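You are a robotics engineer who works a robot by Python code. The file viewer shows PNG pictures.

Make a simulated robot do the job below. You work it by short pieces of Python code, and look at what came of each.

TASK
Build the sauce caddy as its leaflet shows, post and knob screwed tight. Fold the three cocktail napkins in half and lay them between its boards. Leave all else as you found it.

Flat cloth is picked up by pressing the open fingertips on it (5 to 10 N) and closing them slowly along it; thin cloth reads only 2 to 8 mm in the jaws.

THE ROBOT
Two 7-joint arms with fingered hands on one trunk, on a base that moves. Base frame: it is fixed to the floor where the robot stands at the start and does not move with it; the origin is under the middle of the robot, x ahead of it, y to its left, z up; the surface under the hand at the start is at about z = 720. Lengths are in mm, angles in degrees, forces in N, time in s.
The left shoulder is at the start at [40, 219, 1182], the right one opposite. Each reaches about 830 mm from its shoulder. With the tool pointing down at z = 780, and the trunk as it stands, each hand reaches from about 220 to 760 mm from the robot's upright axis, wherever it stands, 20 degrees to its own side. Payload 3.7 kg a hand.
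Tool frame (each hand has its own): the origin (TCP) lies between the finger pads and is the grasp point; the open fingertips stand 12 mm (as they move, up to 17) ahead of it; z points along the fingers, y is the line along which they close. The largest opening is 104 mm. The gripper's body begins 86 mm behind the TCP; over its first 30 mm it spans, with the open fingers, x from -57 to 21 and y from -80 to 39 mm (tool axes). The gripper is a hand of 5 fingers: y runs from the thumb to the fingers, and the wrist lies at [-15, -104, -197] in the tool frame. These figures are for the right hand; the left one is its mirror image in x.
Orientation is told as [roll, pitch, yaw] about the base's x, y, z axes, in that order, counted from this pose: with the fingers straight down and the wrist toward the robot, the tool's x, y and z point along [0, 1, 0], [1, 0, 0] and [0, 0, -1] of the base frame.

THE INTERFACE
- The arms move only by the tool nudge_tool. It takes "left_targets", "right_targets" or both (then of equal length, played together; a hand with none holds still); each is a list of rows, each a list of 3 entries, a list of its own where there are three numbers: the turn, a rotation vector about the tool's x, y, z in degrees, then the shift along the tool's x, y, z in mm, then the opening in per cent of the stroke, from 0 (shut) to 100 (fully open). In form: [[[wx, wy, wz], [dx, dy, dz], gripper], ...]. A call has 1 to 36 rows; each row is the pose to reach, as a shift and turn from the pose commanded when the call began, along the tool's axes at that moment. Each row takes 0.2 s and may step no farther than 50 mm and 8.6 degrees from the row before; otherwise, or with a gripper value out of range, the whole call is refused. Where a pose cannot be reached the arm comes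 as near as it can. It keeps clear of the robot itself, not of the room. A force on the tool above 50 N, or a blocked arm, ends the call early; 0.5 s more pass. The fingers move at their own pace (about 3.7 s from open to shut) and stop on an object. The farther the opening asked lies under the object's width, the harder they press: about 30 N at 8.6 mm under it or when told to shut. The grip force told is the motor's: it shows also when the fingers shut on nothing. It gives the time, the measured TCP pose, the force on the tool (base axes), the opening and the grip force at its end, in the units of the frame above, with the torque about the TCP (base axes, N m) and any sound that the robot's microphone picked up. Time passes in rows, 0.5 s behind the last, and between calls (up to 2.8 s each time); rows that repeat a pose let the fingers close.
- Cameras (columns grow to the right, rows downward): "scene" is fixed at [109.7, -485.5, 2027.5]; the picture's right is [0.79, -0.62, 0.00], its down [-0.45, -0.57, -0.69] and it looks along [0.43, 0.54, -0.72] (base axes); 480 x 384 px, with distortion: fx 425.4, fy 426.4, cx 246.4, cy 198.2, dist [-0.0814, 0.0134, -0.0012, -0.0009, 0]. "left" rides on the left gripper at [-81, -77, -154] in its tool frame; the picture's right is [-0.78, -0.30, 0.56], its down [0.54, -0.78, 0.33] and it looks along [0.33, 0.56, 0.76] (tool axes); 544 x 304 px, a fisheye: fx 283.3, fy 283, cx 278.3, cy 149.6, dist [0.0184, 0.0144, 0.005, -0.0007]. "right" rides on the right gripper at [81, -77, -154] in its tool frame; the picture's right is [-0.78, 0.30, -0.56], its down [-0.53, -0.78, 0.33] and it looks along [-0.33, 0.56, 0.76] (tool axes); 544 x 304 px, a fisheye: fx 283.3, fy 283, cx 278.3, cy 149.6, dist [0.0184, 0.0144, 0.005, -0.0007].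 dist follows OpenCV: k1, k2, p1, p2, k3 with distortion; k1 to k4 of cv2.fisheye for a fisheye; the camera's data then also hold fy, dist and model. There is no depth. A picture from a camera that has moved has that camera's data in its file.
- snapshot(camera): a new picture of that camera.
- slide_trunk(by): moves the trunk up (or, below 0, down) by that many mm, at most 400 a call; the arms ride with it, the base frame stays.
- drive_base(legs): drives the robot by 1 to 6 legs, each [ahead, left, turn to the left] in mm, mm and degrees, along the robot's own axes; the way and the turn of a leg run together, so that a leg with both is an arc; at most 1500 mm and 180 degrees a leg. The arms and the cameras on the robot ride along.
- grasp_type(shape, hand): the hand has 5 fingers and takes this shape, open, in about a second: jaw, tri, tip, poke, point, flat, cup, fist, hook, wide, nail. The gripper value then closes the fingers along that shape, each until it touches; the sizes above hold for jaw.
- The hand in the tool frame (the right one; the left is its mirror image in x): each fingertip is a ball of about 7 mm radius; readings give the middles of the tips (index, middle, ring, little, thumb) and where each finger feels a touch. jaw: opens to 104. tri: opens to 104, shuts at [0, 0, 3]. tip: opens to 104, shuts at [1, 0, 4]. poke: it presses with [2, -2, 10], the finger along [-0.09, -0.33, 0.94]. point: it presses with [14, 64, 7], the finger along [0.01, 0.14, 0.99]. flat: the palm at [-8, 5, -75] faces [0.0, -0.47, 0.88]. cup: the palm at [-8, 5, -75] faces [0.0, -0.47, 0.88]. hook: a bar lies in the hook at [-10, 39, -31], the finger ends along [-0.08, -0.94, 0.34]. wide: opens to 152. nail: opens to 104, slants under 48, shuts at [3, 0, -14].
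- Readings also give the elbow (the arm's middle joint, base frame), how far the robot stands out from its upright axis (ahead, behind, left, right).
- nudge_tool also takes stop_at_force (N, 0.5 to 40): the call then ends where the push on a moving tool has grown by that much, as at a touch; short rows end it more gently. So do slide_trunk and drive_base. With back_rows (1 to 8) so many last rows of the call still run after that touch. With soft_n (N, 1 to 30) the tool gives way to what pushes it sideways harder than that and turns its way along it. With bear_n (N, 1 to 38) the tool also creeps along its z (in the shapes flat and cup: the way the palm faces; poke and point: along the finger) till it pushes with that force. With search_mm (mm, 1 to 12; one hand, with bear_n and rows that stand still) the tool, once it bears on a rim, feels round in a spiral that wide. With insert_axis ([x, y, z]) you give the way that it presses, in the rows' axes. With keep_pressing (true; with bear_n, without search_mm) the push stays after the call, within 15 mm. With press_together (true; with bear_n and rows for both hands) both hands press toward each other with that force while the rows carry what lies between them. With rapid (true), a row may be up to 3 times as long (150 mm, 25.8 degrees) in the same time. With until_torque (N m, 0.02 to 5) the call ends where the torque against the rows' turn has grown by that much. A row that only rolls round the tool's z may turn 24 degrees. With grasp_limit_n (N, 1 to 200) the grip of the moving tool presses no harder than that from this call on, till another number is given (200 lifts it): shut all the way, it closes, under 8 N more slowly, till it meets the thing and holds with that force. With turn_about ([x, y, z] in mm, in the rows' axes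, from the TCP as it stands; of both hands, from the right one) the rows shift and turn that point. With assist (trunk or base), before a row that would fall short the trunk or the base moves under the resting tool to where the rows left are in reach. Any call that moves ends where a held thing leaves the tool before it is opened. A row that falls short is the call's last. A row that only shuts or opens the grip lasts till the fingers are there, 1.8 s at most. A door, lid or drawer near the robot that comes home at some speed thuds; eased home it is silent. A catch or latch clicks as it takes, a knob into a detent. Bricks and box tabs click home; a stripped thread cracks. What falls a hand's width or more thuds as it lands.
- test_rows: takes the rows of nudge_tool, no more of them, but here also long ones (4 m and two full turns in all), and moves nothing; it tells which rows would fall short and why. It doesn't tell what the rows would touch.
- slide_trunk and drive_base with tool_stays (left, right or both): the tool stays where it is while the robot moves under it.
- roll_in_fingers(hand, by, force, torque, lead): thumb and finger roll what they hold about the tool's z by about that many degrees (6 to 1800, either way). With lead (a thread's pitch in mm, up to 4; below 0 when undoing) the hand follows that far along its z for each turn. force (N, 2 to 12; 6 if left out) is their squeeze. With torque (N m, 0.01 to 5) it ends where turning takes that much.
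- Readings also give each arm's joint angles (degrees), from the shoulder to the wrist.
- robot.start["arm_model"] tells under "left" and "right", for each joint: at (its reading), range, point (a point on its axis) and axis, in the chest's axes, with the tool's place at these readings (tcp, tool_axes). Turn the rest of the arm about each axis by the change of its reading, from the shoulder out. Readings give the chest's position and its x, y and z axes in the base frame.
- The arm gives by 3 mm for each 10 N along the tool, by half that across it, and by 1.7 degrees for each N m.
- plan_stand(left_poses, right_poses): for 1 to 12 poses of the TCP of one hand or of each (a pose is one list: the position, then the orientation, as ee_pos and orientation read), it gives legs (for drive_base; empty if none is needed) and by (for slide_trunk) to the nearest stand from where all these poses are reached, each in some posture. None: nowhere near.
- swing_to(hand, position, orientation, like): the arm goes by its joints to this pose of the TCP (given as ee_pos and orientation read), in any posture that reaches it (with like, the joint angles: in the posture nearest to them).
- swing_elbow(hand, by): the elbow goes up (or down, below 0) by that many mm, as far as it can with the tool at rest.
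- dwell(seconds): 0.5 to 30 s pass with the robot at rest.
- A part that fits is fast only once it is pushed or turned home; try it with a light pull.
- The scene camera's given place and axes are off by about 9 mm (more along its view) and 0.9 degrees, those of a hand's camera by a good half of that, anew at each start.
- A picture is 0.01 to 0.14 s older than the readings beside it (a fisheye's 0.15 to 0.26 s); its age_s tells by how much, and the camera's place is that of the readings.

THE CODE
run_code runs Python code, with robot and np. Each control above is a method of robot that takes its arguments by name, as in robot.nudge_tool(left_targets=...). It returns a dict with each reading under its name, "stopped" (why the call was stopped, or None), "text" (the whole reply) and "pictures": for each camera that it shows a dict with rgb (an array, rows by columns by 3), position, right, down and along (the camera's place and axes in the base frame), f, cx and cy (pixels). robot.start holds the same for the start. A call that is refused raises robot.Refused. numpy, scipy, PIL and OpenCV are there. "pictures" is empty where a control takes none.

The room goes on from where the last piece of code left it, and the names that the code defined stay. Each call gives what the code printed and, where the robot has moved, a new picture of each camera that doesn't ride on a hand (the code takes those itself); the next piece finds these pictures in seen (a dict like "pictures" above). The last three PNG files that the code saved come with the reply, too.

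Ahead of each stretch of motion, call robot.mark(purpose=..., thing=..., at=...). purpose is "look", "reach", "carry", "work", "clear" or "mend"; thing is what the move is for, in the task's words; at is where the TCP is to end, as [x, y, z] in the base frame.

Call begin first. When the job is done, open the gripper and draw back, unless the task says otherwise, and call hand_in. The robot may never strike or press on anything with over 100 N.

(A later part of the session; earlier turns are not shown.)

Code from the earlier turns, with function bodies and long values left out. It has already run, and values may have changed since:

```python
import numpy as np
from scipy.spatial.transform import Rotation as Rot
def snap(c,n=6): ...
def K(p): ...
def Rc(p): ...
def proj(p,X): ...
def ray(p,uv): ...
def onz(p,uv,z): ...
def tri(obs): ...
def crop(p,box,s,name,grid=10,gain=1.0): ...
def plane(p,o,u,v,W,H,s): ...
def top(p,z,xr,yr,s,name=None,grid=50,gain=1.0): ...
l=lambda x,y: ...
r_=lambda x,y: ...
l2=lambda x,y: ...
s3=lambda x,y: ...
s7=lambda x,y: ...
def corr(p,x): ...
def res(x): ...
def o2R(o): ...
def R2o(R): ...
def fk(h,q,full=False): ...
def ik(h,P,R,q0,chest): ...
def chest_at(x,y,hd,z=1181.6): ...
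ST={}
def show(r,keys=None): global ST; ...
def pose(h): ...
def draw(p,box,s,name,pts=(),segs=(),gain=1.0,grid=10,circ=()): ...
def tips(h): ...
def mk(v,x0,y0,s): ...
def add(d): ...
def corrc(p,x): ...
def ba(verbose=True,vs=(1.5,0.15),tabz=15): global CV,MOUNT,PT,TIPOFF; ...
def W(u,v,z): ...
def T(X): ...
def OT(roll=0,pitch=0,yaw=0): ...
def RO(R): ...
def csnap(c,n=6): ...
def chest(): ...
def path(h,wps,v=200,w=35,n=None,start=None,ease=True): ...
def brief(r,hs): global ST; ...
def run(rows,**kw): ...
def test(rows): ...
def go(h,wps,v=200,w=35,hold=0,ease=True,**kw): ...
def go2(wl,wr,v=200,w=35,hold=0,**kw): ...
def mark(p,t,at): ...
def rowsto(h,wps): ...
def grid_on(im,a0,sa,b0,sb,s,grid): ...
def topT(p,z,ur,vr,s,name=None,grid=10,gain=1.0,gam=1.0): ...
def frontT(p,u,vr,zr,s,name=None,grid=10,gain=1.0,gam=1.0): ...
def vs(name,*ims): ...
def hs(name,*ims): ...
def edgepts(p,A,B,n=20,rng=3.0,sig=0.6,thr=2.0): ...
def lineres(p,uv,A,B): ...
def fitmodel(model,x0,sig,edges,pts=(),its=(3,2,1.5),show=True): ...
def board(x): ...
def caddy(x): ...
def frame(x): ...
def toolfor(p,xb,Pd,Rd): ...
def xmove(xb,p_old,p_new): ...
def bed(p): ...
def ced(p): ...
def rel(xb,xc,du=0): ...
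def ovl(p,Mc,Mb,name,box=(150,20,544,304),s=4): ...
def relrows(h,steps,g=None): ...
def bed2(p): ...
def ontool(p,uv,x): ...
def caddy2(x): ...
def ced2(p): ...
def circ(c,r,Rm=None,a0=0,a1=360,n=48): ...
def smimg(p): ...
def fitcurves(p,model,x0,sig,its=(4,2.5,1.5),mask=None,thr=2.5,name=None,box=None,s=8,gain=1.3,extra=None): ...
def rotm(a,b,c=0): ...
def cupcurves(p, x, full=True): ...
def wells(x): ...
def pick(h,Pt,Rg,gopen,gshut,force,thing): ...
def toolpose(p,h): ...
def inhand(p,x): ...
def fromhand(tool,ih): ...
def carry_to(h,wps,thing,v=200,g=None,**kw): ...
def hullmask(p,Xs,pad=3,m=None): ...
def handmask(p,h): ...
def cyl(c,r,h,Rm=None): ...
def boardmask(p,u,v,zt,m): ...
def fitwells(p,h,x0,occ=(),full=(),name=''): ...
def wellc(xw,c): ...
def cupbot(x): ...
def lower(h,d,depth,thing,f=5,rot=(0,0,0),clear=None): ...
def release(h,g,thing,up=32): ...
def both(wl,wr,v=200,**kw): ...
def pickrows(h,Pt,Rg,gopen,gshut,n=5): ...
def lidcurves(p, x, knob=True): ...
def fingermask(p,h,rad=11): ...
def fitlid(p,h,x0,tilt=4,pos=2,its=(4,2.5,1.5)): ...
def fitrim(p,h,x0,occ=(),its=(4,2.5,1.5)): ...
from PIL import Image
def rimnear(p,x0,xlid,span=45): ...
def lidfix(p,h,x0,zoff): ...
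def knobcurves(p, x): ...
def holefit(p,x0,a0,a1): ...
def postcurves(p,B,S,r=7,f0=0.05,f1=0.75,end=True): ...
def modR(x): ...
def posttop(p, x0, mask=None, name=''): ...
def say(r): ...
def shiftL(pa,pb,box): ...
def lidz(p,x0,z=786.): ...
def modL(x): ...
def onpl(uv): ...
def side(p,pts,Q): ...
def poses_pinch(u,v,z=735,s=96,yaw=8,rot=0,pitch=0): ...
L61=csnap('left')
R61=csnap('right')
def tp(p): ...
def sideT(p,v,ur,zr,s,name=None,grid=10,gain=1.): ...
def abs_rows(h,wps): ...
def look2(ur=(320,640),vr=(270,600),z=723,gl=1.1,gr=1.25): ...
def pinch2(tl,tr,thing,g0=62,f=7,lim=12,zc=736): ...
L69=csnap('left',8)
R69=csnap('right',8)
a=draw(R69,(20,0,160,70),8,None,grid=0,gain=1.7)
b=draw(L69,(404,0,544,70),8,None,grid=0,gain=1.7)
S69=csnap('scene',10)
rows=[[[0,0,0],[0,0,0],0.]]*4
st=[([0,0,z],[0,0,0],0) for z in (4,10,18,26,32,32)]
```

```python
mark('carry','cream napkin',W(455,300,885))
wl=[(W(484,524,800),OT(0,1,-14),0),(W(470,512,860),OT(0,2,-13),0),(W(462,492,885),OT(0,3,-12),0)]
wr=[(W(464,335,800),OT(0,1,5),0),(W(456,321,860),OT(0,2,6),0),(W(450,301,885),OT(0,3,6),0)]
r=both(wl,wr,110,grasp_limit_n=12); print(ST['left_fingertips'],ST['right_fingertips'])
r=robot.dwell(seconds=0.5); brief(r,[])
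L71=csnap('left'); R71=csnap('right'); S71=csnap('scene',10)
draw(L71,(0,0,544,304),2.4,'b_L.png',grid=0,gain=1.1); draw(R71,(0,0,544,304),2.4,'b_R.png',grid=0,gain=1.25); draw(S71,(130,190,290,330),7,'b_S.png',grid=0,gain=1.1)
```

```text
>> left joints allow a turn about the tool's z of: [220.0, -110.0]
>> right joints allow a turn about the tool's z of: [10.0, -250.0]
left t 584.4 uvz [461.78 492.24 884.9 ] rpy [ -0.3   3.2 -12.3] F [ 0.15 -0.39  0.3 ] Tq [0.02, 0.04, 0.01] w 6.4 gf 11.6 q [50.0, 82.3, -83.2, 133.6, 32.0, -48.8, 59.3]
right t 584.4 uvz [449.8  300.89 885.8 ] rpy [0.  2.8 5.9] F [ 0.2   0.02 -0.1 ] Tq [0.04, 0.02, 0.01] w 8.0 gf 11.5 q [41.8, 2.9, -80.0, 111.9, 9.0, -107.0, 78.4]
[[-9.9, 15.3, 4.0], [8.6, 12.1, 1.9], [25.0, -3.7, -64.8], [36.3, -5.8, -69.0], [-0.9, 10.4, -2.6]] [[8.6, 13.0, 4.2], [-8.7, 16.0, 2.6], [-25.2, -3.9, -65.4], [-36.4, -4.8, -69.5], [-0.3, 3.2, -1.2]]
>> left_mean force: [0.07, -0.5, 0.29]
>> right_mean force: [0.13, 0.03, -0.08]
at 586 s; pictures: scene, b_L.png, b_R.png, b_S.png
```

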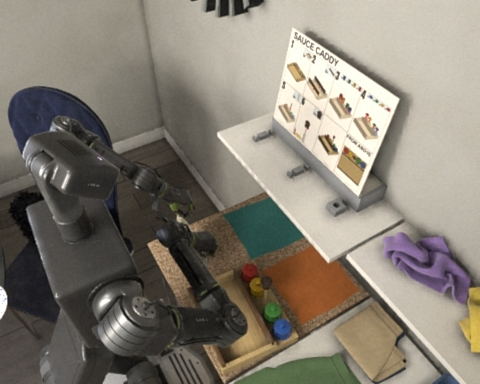

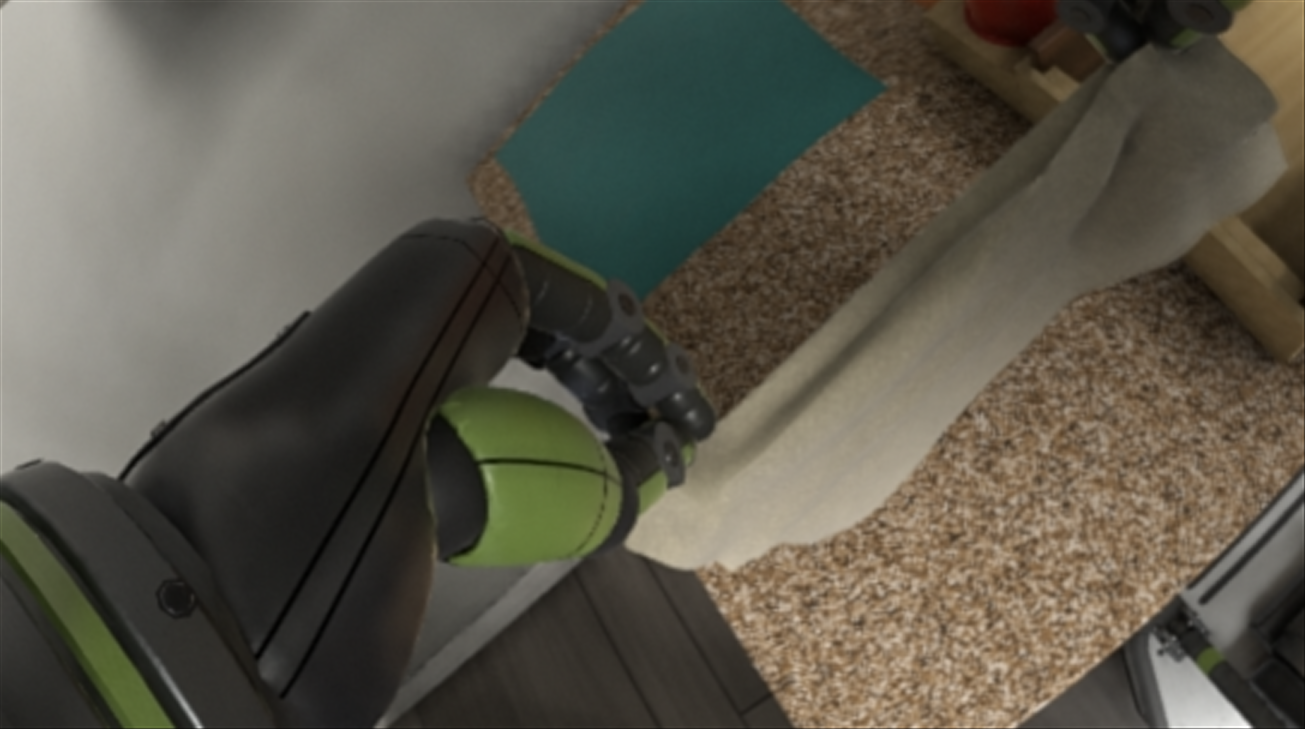

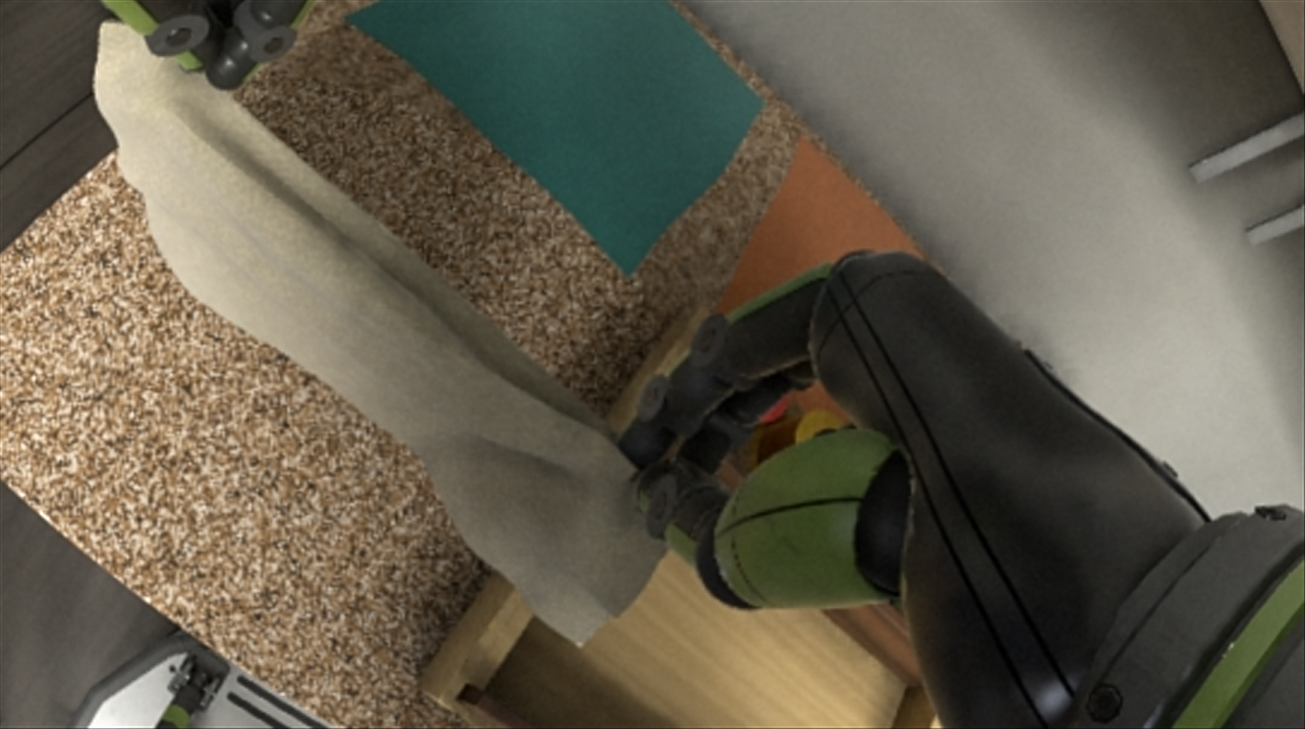

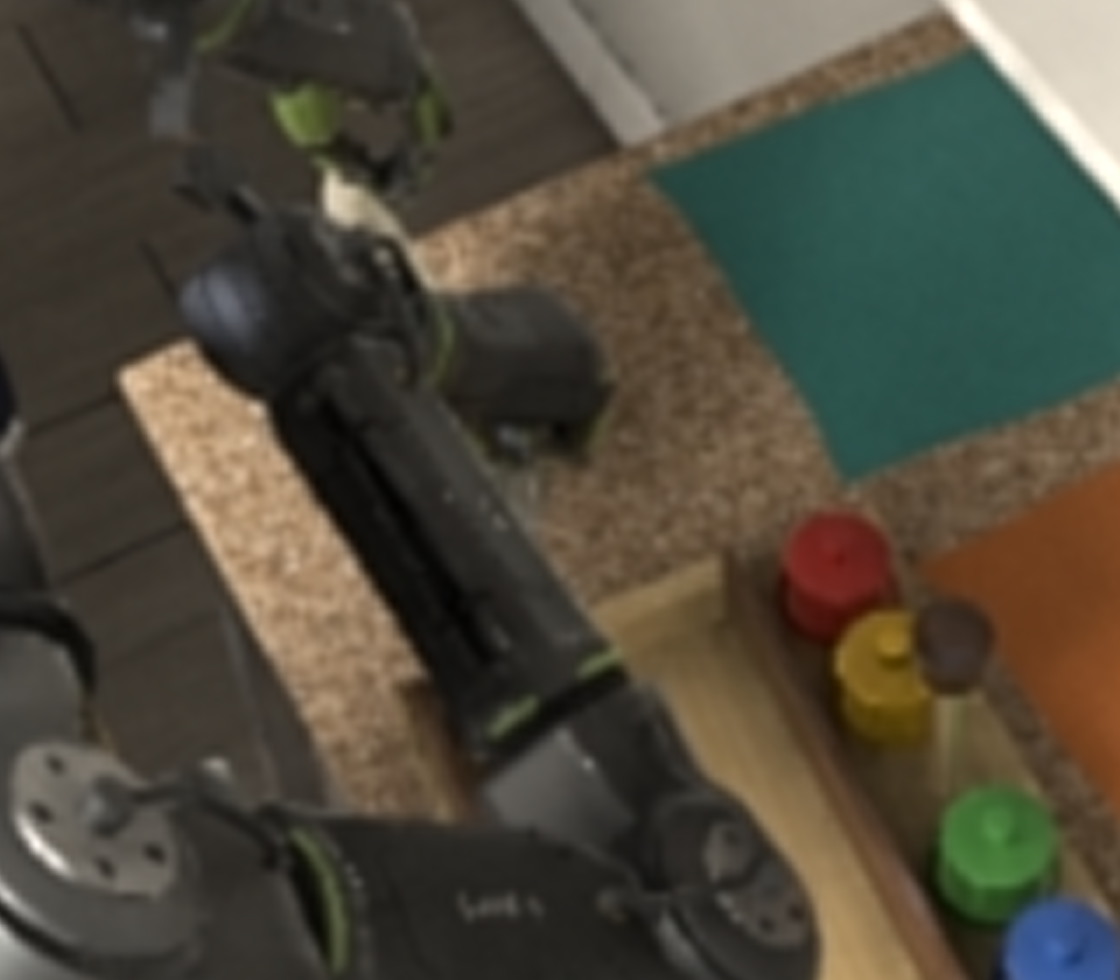

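```python
OFF=W(1,10,0.5)
Lm=dict(L71,position=L71['position']-OFF)
def curve3(pa,ca,pb,cb,n=12):
    def dens(c): 
        c=np.array(c,float); s=np.r_[0,np.cumsum(np.linalg.norm(np.diff(c,axis=0),axis=1))]; t=np.linspace(0,s[-1],300); return np.c_[np.interp(t,s,c[:,0]),np.interp(t,s,c[:,1])]
    A=dens(ca)[np.linspace(0,299,n).astype(int)]; B=dens(cb); db=ray(pb,B); base=pb['position']-pa['position']
    for a in A:
        da=ray(pa,a)[0]; nn=np.cross(base,da); nn/=np.linalg.norm(nn); e=db@nn; idx=np.where(np.sign(e[:-1])!=np.sign(e[1:]))[0]
        print(np.round(a),[T(tri([(pa,a),(pb,B[i])])[0]).round(0) for i in idx])
for a,b in [((1287,168),(582,646)),((1075,300),(425,465)),((1278,108),(620,612)),((868,515),(185,288)),((733,570),(122,178)),((625,547),(100,25))]:
    X,e=tri([(Lm,np.array(a)/2.4),(R71,np.array(b)/2.4)]); print(T(X),np.round(e,1))
# compartment, from the pictures after the base was moved
a=topT(L61,781,(330,560),(-60,300),3,None,grid=20,gain=1.4); Image.fromarray(a).save('b_L.png')
a=topT(R61,781,(330,560),(-60,300),3,None,grid=20,gain=1.4); Image.fromarray(a).save('b_R.png')
a=topT(R61,731,(330,560),(-60,300),3,None,grid=20,gain=1.4); Image.fromarray(a).save('b_S.png')
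```

```text
[414.22 264.26 809.44] [1.1 1.1]
[450.97 345.46 765.12] [1.3 1.3]
[420.14 281.92 859.79] [0.2 0.2]
[440.91 466.05 781.95] [1.1 1.1]
[470.85 542.61 741.99] [2.3 2.3]
[449.11 503.68 891.76] [1.6 1.6]
at 586 s; pictures: b_L.png, b_R.png, b_S.png
```

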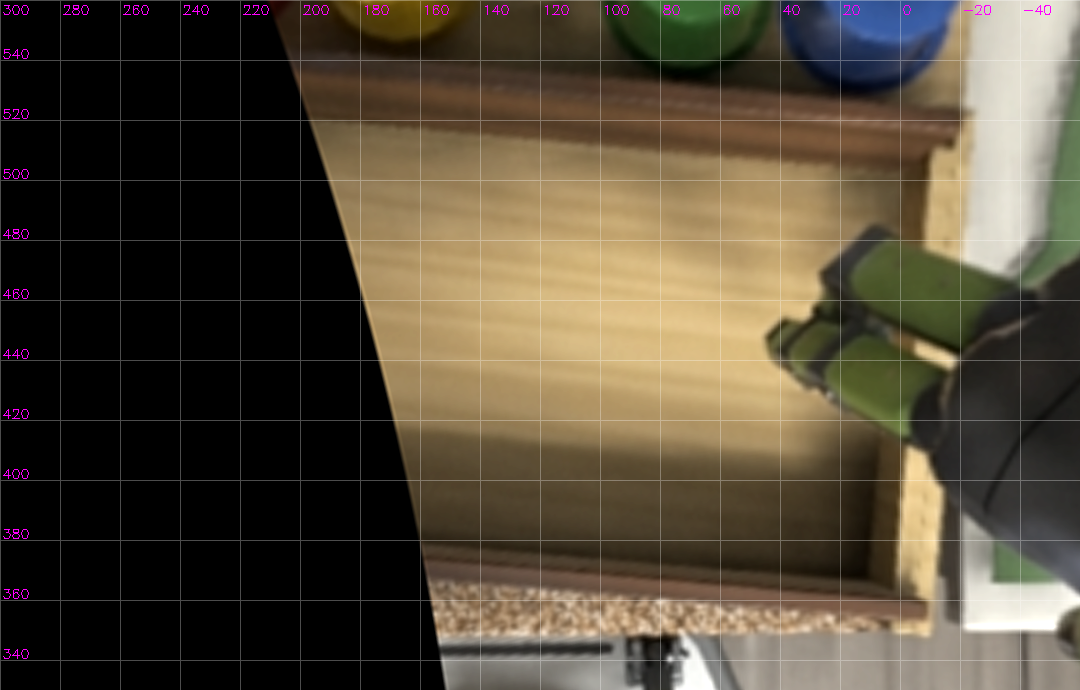

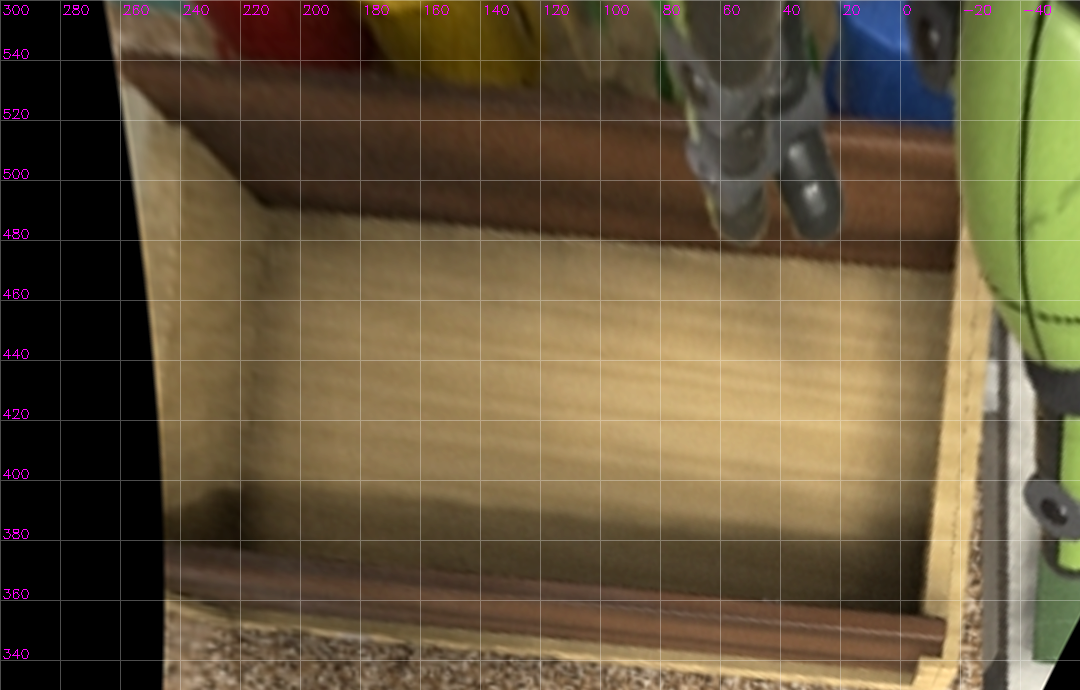

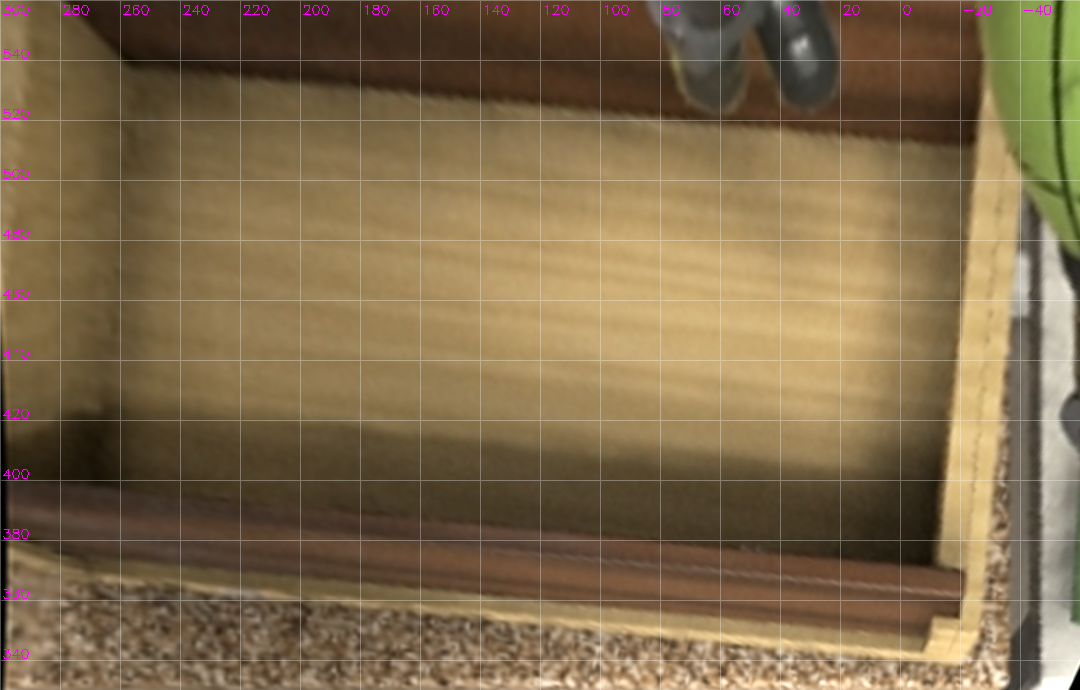

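```python
def duo(pts,s=90.5,rot=-4.9,yl=-8,yr=10,g=0,off=(1,10)):
    d=np.array([-np.sin(np.radians(rot)),np.cos(np.radians(rot))])*s; wl=[];wr=[]
    for p in pts:
        u,v,z,pt=p[:4]; gg=p[4] if len(p)>4 else g
        Rz=Rot.from_euler('z',rot,degrees=True).as_matrix()
        ax=W(-np.sin(np.radians(rot)),np.cos(np.radians(rot)),0); Rp=Rot.from_rotvec(ax*np.radians(pt)).as_matrix()
        wl.append((W(u+d[0]+off[0],v+d[1]+off[1],z),Rp@OT(0,0,rot+yl),gg)); wr.append((W(u-d[0],v-d[1],z),Rp@OT(0,0,rot+yr),gg))
    return wl,wr
def plan2(wl,wr,v=200):
    n=max(len(path('left',wl,v)),len(path('right',wr,v))); return {'left':path('left',wl,v,n=n),'right':path('right',wr,v,n=n)}
print([RO(w[1]) for w in duo([(0,0,0,20)])[0]])
pts=[(465,320,900,8),(450,220,903,13),(415,140,892,19),(394,129,864,20)]
wl,wr=duo(pts); rows=plan2(wl,wr,150); print(len(rows['left'])); test(rows)
pts2=pts+[(409,128,837,14),(444,125,811,4),(469,123,783,-6),(482,122,765,-10)]
wl,wr=duo(pts2); rows=plan2(wl,wr,150); print(len(rows['left'])); test(rows)
ch=chest()
for h,ws in (('left',wl),('right',wr)):
    q=np.array(ST[h+'_joint angles'])
    for P,R,g in ws:
        q,e,el=ik(h,P,R,q,ch); print(h,T(P).round(0),q.round(0),round(e,1))
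```

```text
[array([ -2.9 ,  19.8 , -13.41])]
13
test: every row is in reach
left fingertips at the last pose, as now bent (base frame): [[437.0, 167.0, 855.0], [441.0, 185.0, 856.0], [454.0, 201.0, 924.0], [457.0, 213.0, 929.0], [437.0, 176.0, 861.0]]
right fingertips at the last pose, as now bent (base frame): [[399.0, 3.0, 855.0], [402.0, -15.0, 854.0], [405.0, -35.0, 923.0], [406.0, -47.0, 928.0], [391.0, -6.0, 863.0]]
17
test: every row is in reach
left fingertips at the last pose, as now bent (base frame): [[526.0, 151.0, 763.0], [530.0, 169.0, 765.0], [508.0, 191.0, 828.0], [509.0, 203.0, 833.0], [523.0, 160.0, 768.0]]
right fingertips at the last pose, as now bent (base frame): [[488.0, -14.0, 761.0], [491.0, -32.0, 763.0], [459.0, -45.0, 827.0], [457.0, -57.0, 832.0], [477.0, -22.0, 765.0]]
left [474. 420. 900.] [ 56.  67. -82. 134.  40. -66.  62.] 0.0
left [459. 320. 903.] [ 59.  46. -83. 132.  41. -83.  73.] 0.0
left [424. 240. 892.] [ 58.  28. -85. 126.  43. -93.  81.] 0.0
left [403. 229. 864.] [ 54.  26. -88. 125.  39. -92.  83.] 0.0
left [418. 228. 837.] [ 52.  26. -92. 123.  28. -88.  84.] 0.0
left [453. 225. 811.] [ 50.  26. -97. 118.  14. -83.  85.] 0.0
left [478. 223. 783.] [  47.   25. -101.  112.   -1.  -78.   90.] 0.0
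left [491. 222. 765.] [  45.   25. -102.  108.   -8.  -75.   92.] 0.0
right [457. 230. 900.] [  41.   15.  -72.  122.   18. -107.   75.] 0.0
right [442. 130. 903.] [  38.   34.  -63.  133.   29. -102.   71.] 0.0
right [407.  50. 892.] [ 32.  54. -58. 139.  40. -91.  67.] 0.0
right [386.  39. 864.] [ 26.  57. -60. 139.  35. -85.  68.] 0.0
right [401.  38. 837.] [ 22.  57. -63. 136.  23. -79.  68.] 0.0
right [436.  35. 811.] [ 19.  55. -65. 131.   8. -72.  70.] 0.0
right [461.  33. 783.] [ 14.  53. -66. 124.  -9. -65.  75.] 0.0
right [474.  32. 765.] [ 13.  51. -67. 119. -17. -61.  78.] 0.0
at 586 s; pictures: scene
```

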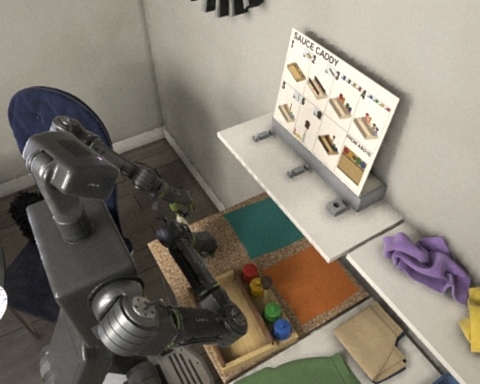

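```python
wl,wr=duo(pts); mark('carry','cream napkin',wr[-1][0]); rows=plan2(wl,wr,150)
for h in rows: rows[h]+=[rows[h][-1]]
r=run(rows); print(ST['left_fingertips'],ST['right_fingertips'])
def look3(gl=1.3,gr=1.4,box=(160,230,330,384)):
    pL=csnap('left'); pR=csnap('right'); pS=csnap('scene',10)
    draw(pL,(0,0,544,304),2.3,'b_L.png',grid=0,gain=gl); draw(pR,(0,0,544,304),2.3,'b_R.png',grid=0,gain=gr); draw(pS,box,6,'b_S.png',grid=0,gain=1.2)
    return pL,pR,pS
L72,R72,S72=look3()
```

```text
>> left joints allow a turn about the tool's z of: [240.0, -90.0]
>> right joints allow a turn about the tool's z of: [30.0, -240.0]
left t 589.3 uvz [404.44 228.3  863.3 ] rpy [ -2.6  19.6 -12.9] F [ 0.02 -0.2   0.2 ] Tq [-0.01, 0.01, 0.0] w 6.4 gf 12.3 q [54.4, 26.2, -88.5, 125.6, 38.4, -92.2, 83.8]
right t 589.3 uvz [386.43  38.57 862.4 ] rpy [ 3.8 19.6  6. ] F [-0.36 -0.34  0.  ] Tq [0.06, -0.06, 0.01] w 8.0 gf 12.2 q [23.9, 56.1, -57.8, 139.6, 34.3, -86.2, 66.4]
[[-9.9, 15.3, 4.0], [8.6, 12.1, 1.9], [25.0, -3.7, -64.8], [36.3, -5.8, -69.0], [-0.9, 10.4, -2.6]] [[8.8, 12.6, 4.0], [-8.7, 16.0, 2.6], [-25.2, -3.9, -65.4], [-36.4, -4.8, -69.5], [0.0, 2.9, 0.4]]
at 590 s; pictures: scene, b_L.png, b_R.png, b_S.png
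```

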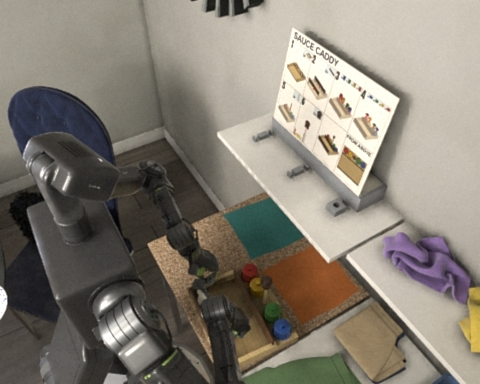

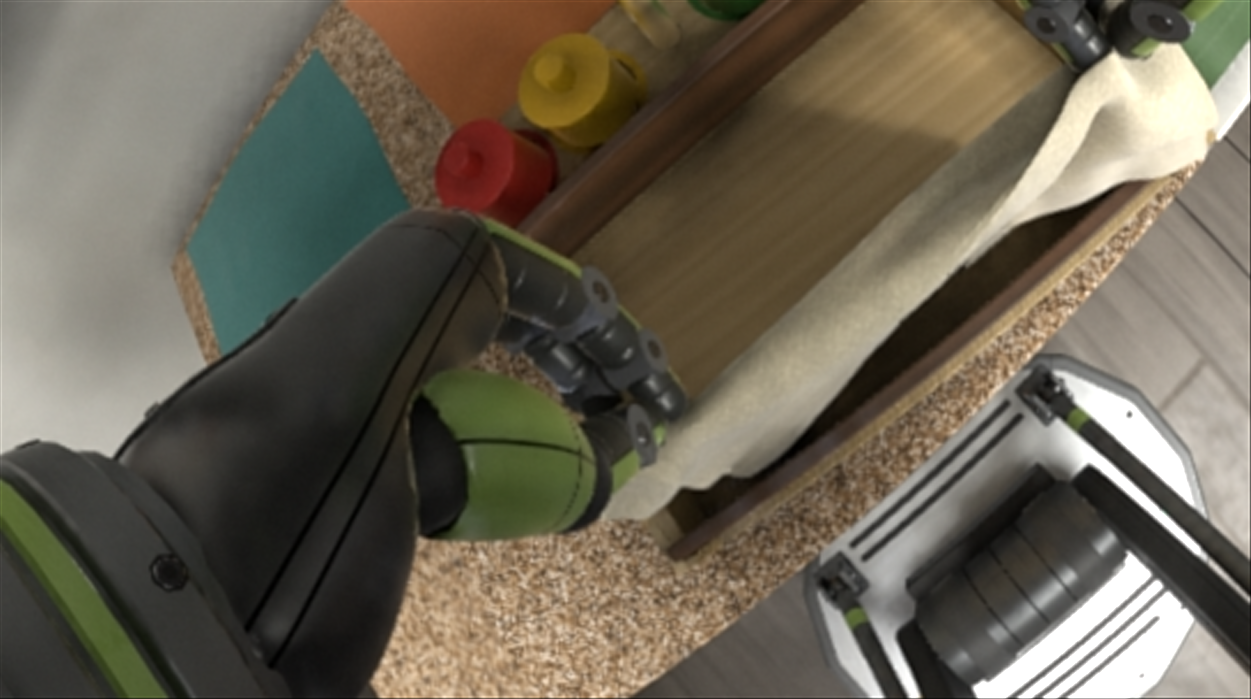

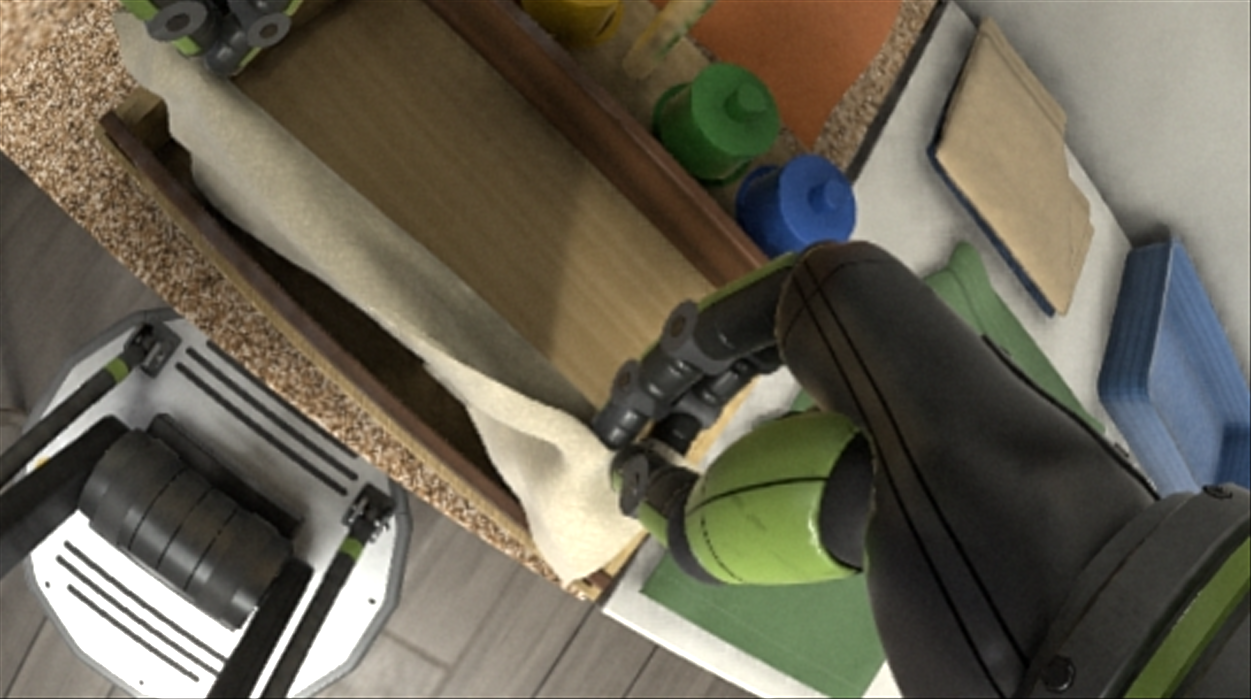

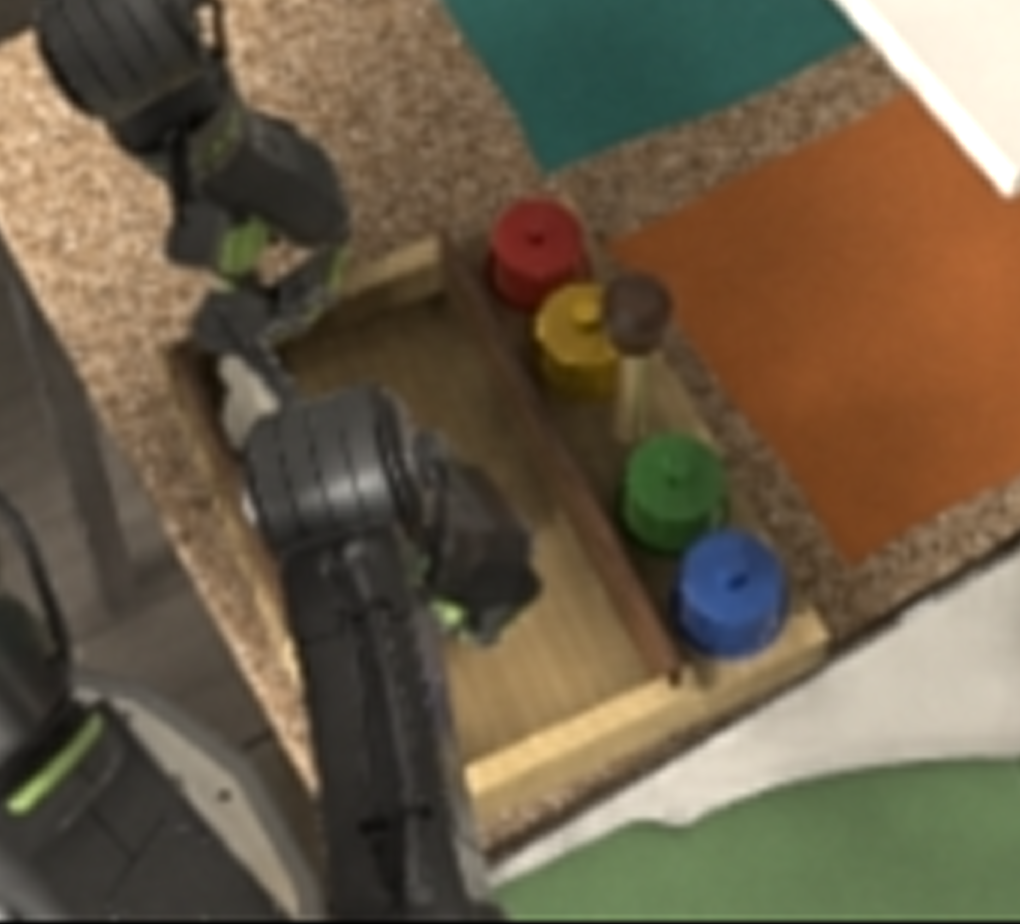

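```python
pL,pR,pS=look3()
print(T(pose('left')[0]),T(pose('right')[0]))
```

```text
[404.44 228.3  863.3 ] [386.43  38.57 862.4 ]
at 590 s; pictures: b_L.png, b_R.png, b_S.png
```

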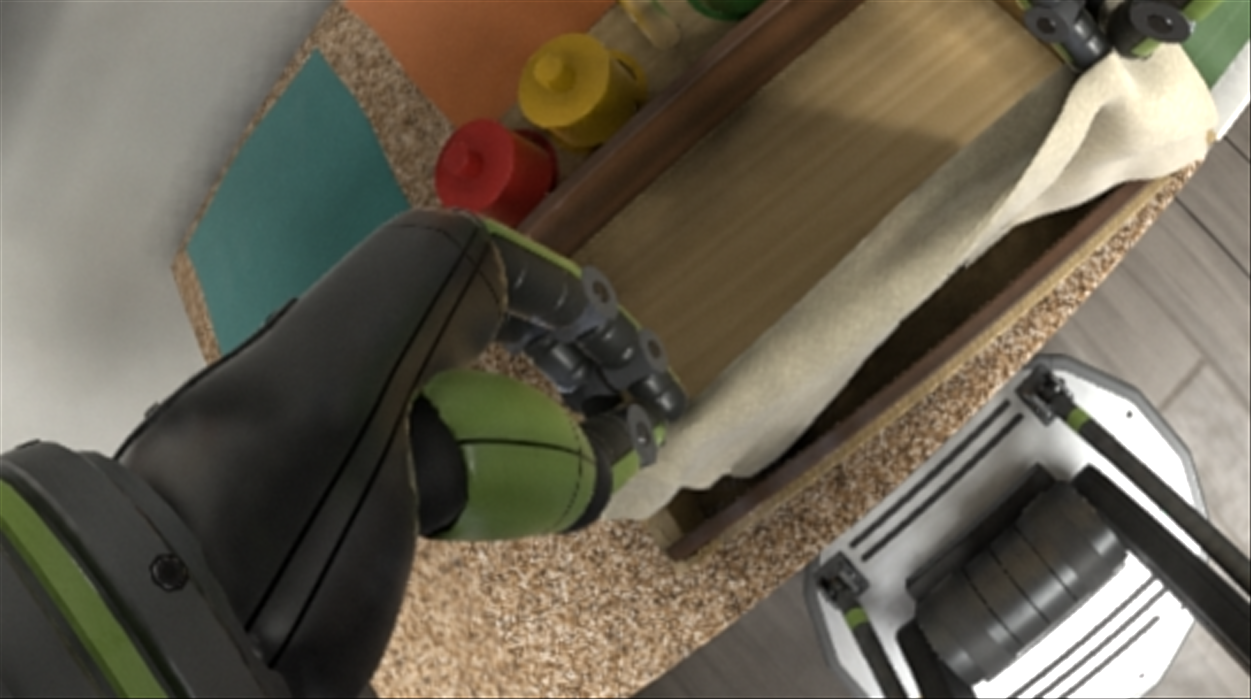

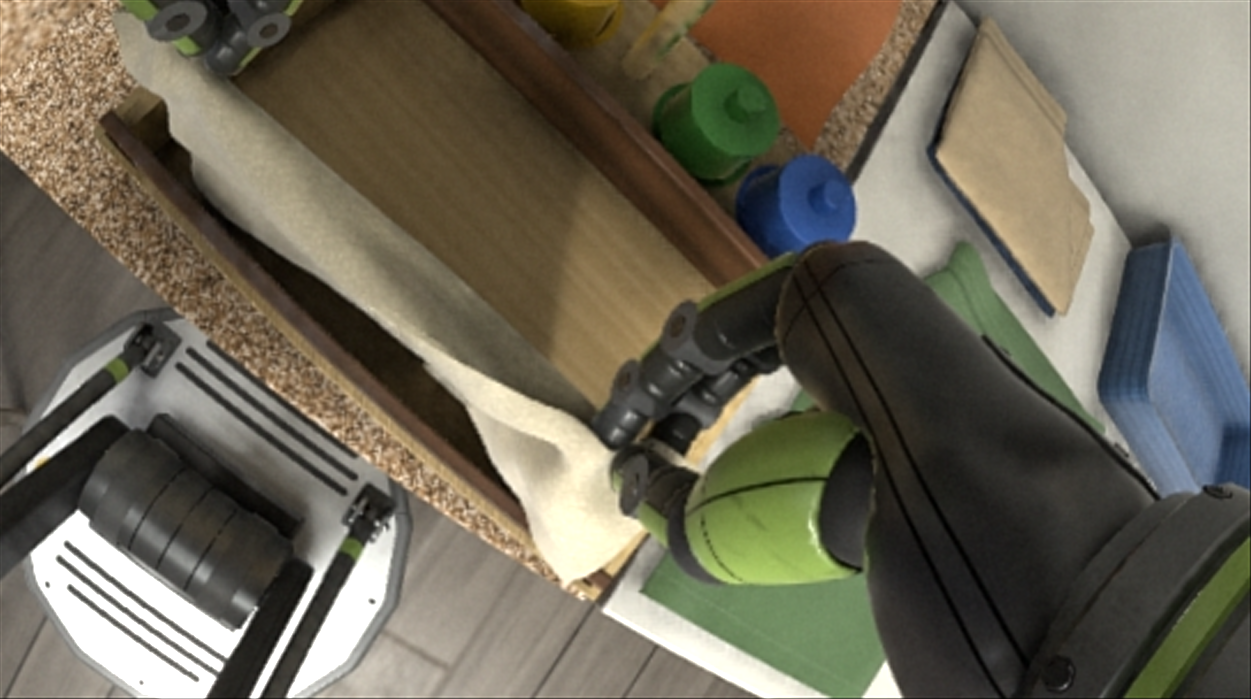

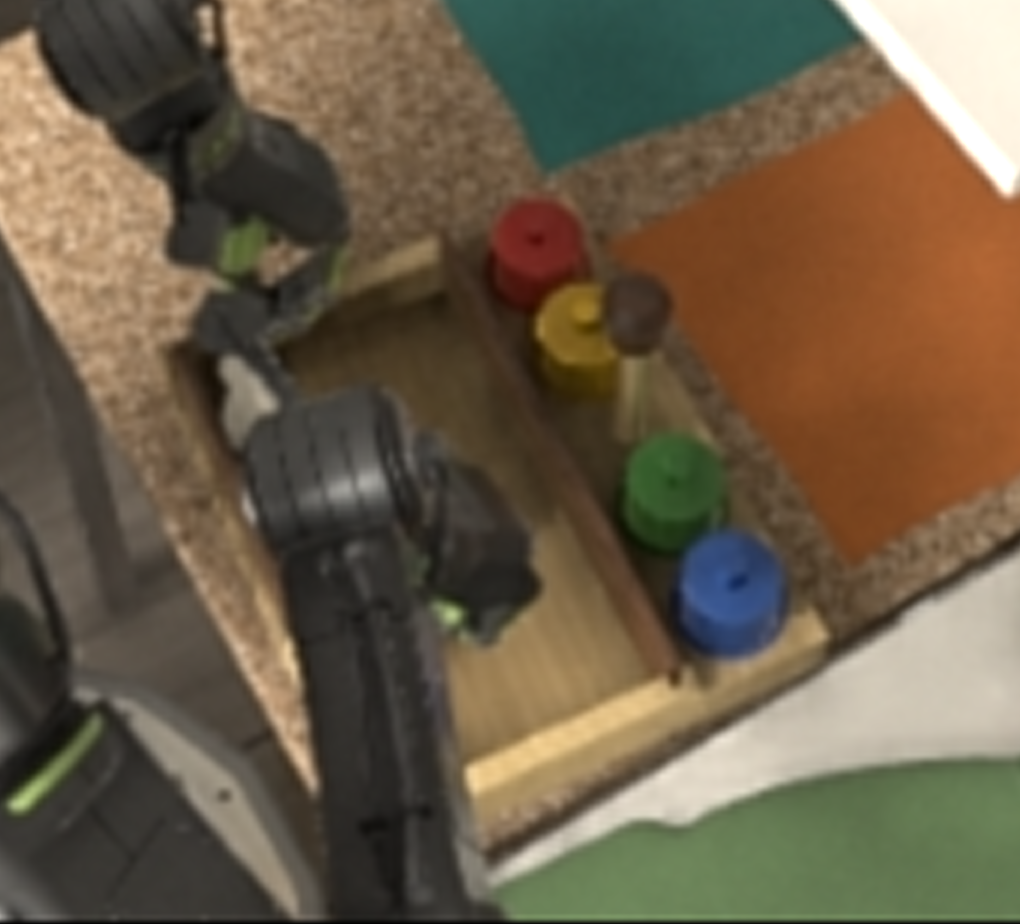

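```python
pts_lay=[(409,128,837,14),(444,125,811,4),(469,123,783,-6),(482,122,765,-10)]
wl,wr=duo(pts_lay)
rows=plan2(wl,wr,100)
test(rows)
mark('carry','cream napkin',wr[-1][0])
r=run(rows)
pL,pR,pS=look3()
```

```text
test: every row is in reach
left fingertips at the last pose, as now bent (base frame): [[524.0, 151.0, 764.0], [528.0, 168.0, 765.0], [506.0, 192.0, 828.0], [507.0, 204.0, 833.0], [521.0, 160.0, 768.0]]
right fingertips at the last pose, as now bent (base frame): [[487.0, -14.0, 763.0], [490.0, -32.0, 765.0], [459.0, -45.0, 829.0], [456.0, -57.0, 834.0], [477.0, -23.0, 765.0]]
>> left joints allow a turn about the tool's z of: [90.0, -80.0]
>> right joints allow a turn about the tool's z of: [110.0, -80.0]
left t 592.2 uvz [489.94 222.79 764.3 ] rpy [  1.4  -9.9 -13.1] F [-0.2  -0.02  0.7 ] Tq [0.0, 0.04, 0.0] w 6.4 gf 11.9 q [45.5, 25.1, -102.6, 108.1, -8.1, -75.4, 92.5]
right t 592.2 uvz [473.98  31.89 764.7 ] rpy [-1.7 -9.4  5.1] F [ 0.51 -0.04  0.2 ] Tq [0.03, 0.09, 0.02] w 8.0 gf 12.1 q [11.1, 49.9, -64.6, 119.5, -16.1, -61.3, 76.3]
at 592 s; pictures: scene, b_L.png, b_R.png, b_S.png
```

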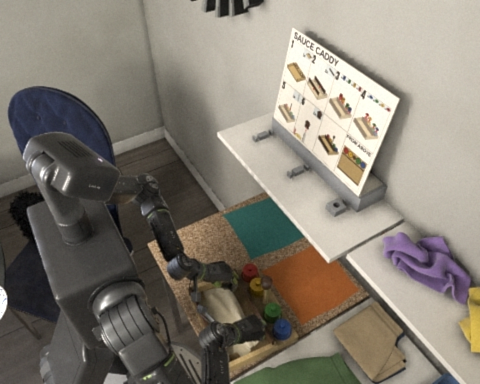

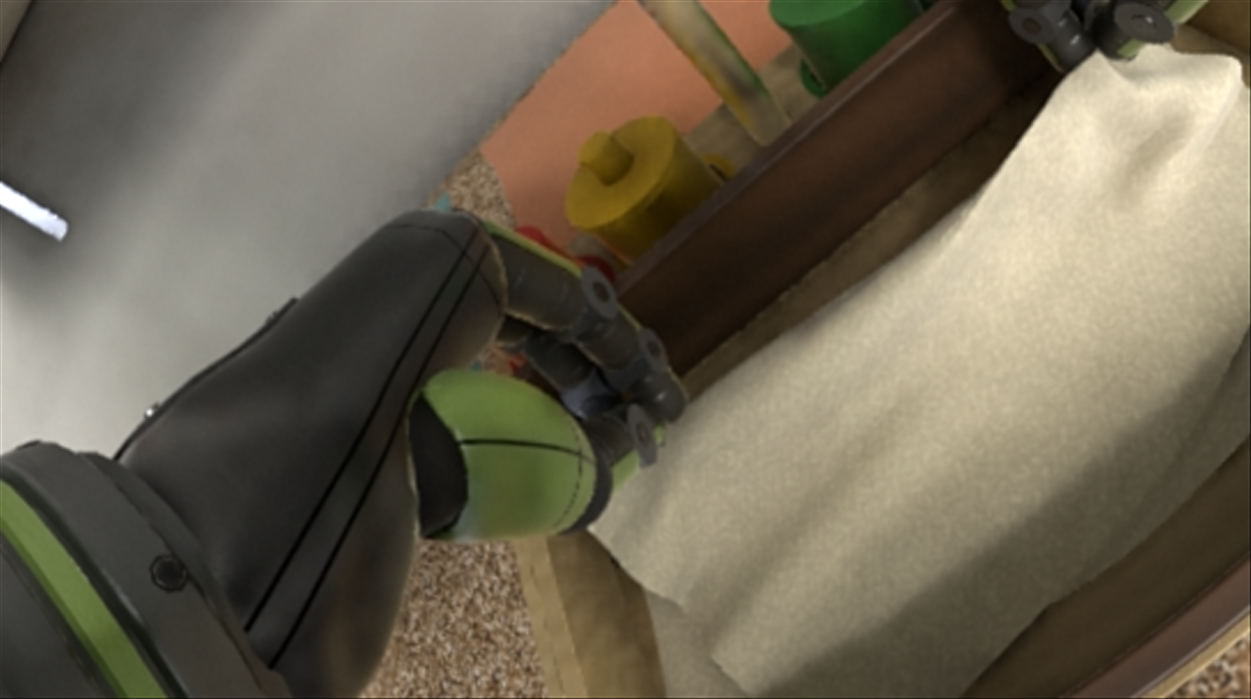

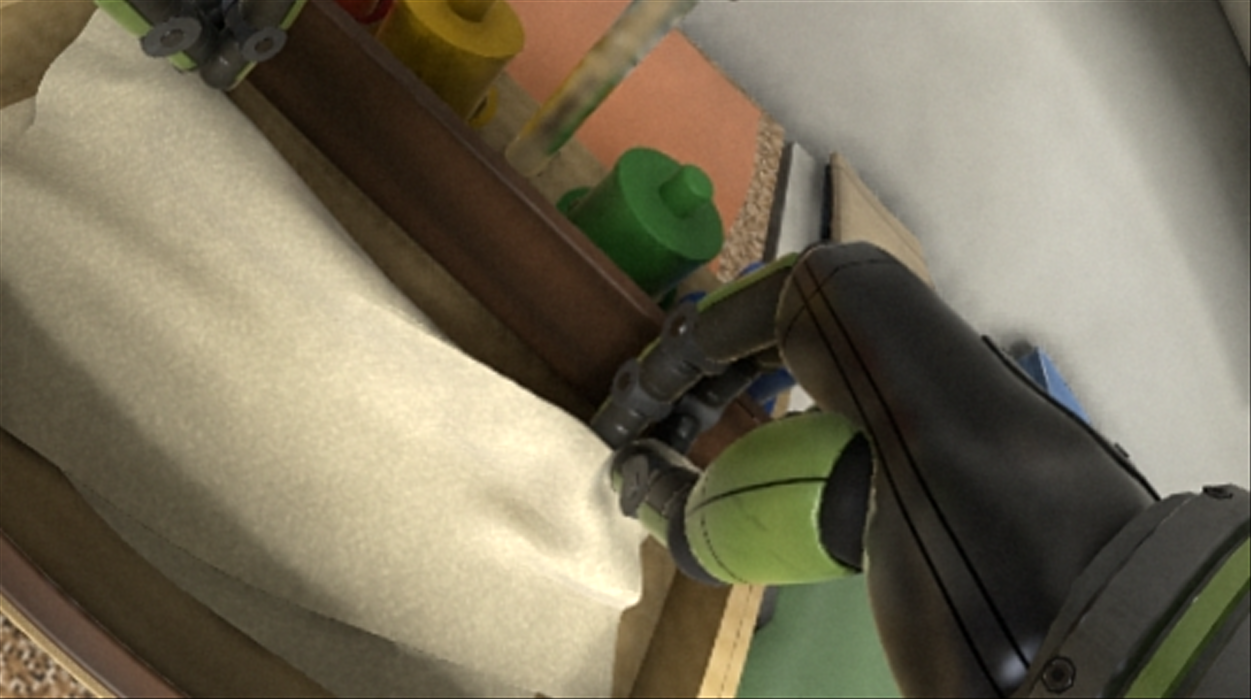

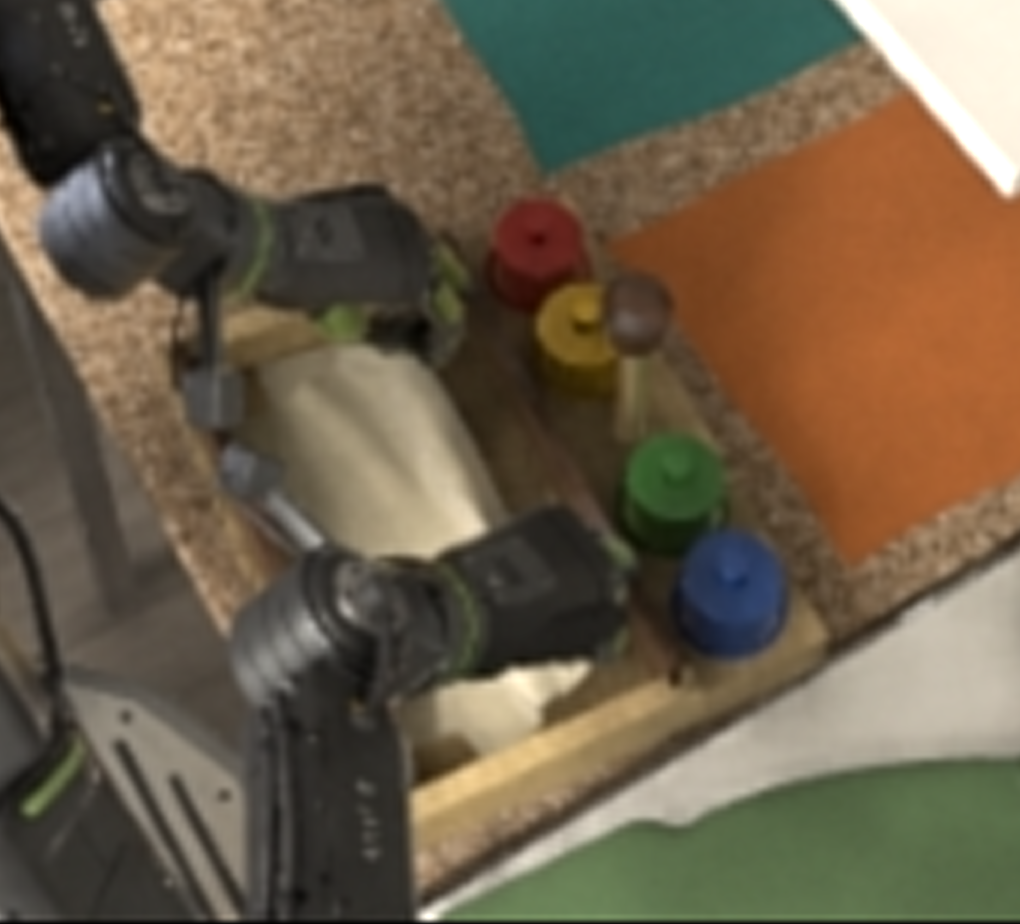

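```python
pL=csnap('left'); pR=csnap('right')
a=topT(pL,733,(330,560),(-40,300),3,None,grid=20,gain=1.5); b=topT(pR,733,(330,560),(-40,300),3,None,grid=20,gain=1.5)
Image.fromarray(np.vstack([a,b])).save('b_S.png')
print(ST['left_fingertips'],ST['right_fingertips'])
```

```text
[[-9.9, 15.3, 4.0], [8.6, 12.1, 1.9], [25.0, -3.7, -64.8], [36.3, -5.8, -69.0], [-0.9, 10.4, -2.6]] [[8.8, 12.6, 4.0], [-8.7, 16.0, 2.6], [-25.2, -3.9, -65.4], [-36.4, -4.8, -69.5], [0.0, 2.9, 0.4]]
at 592 s; pictures: b_S.png
```

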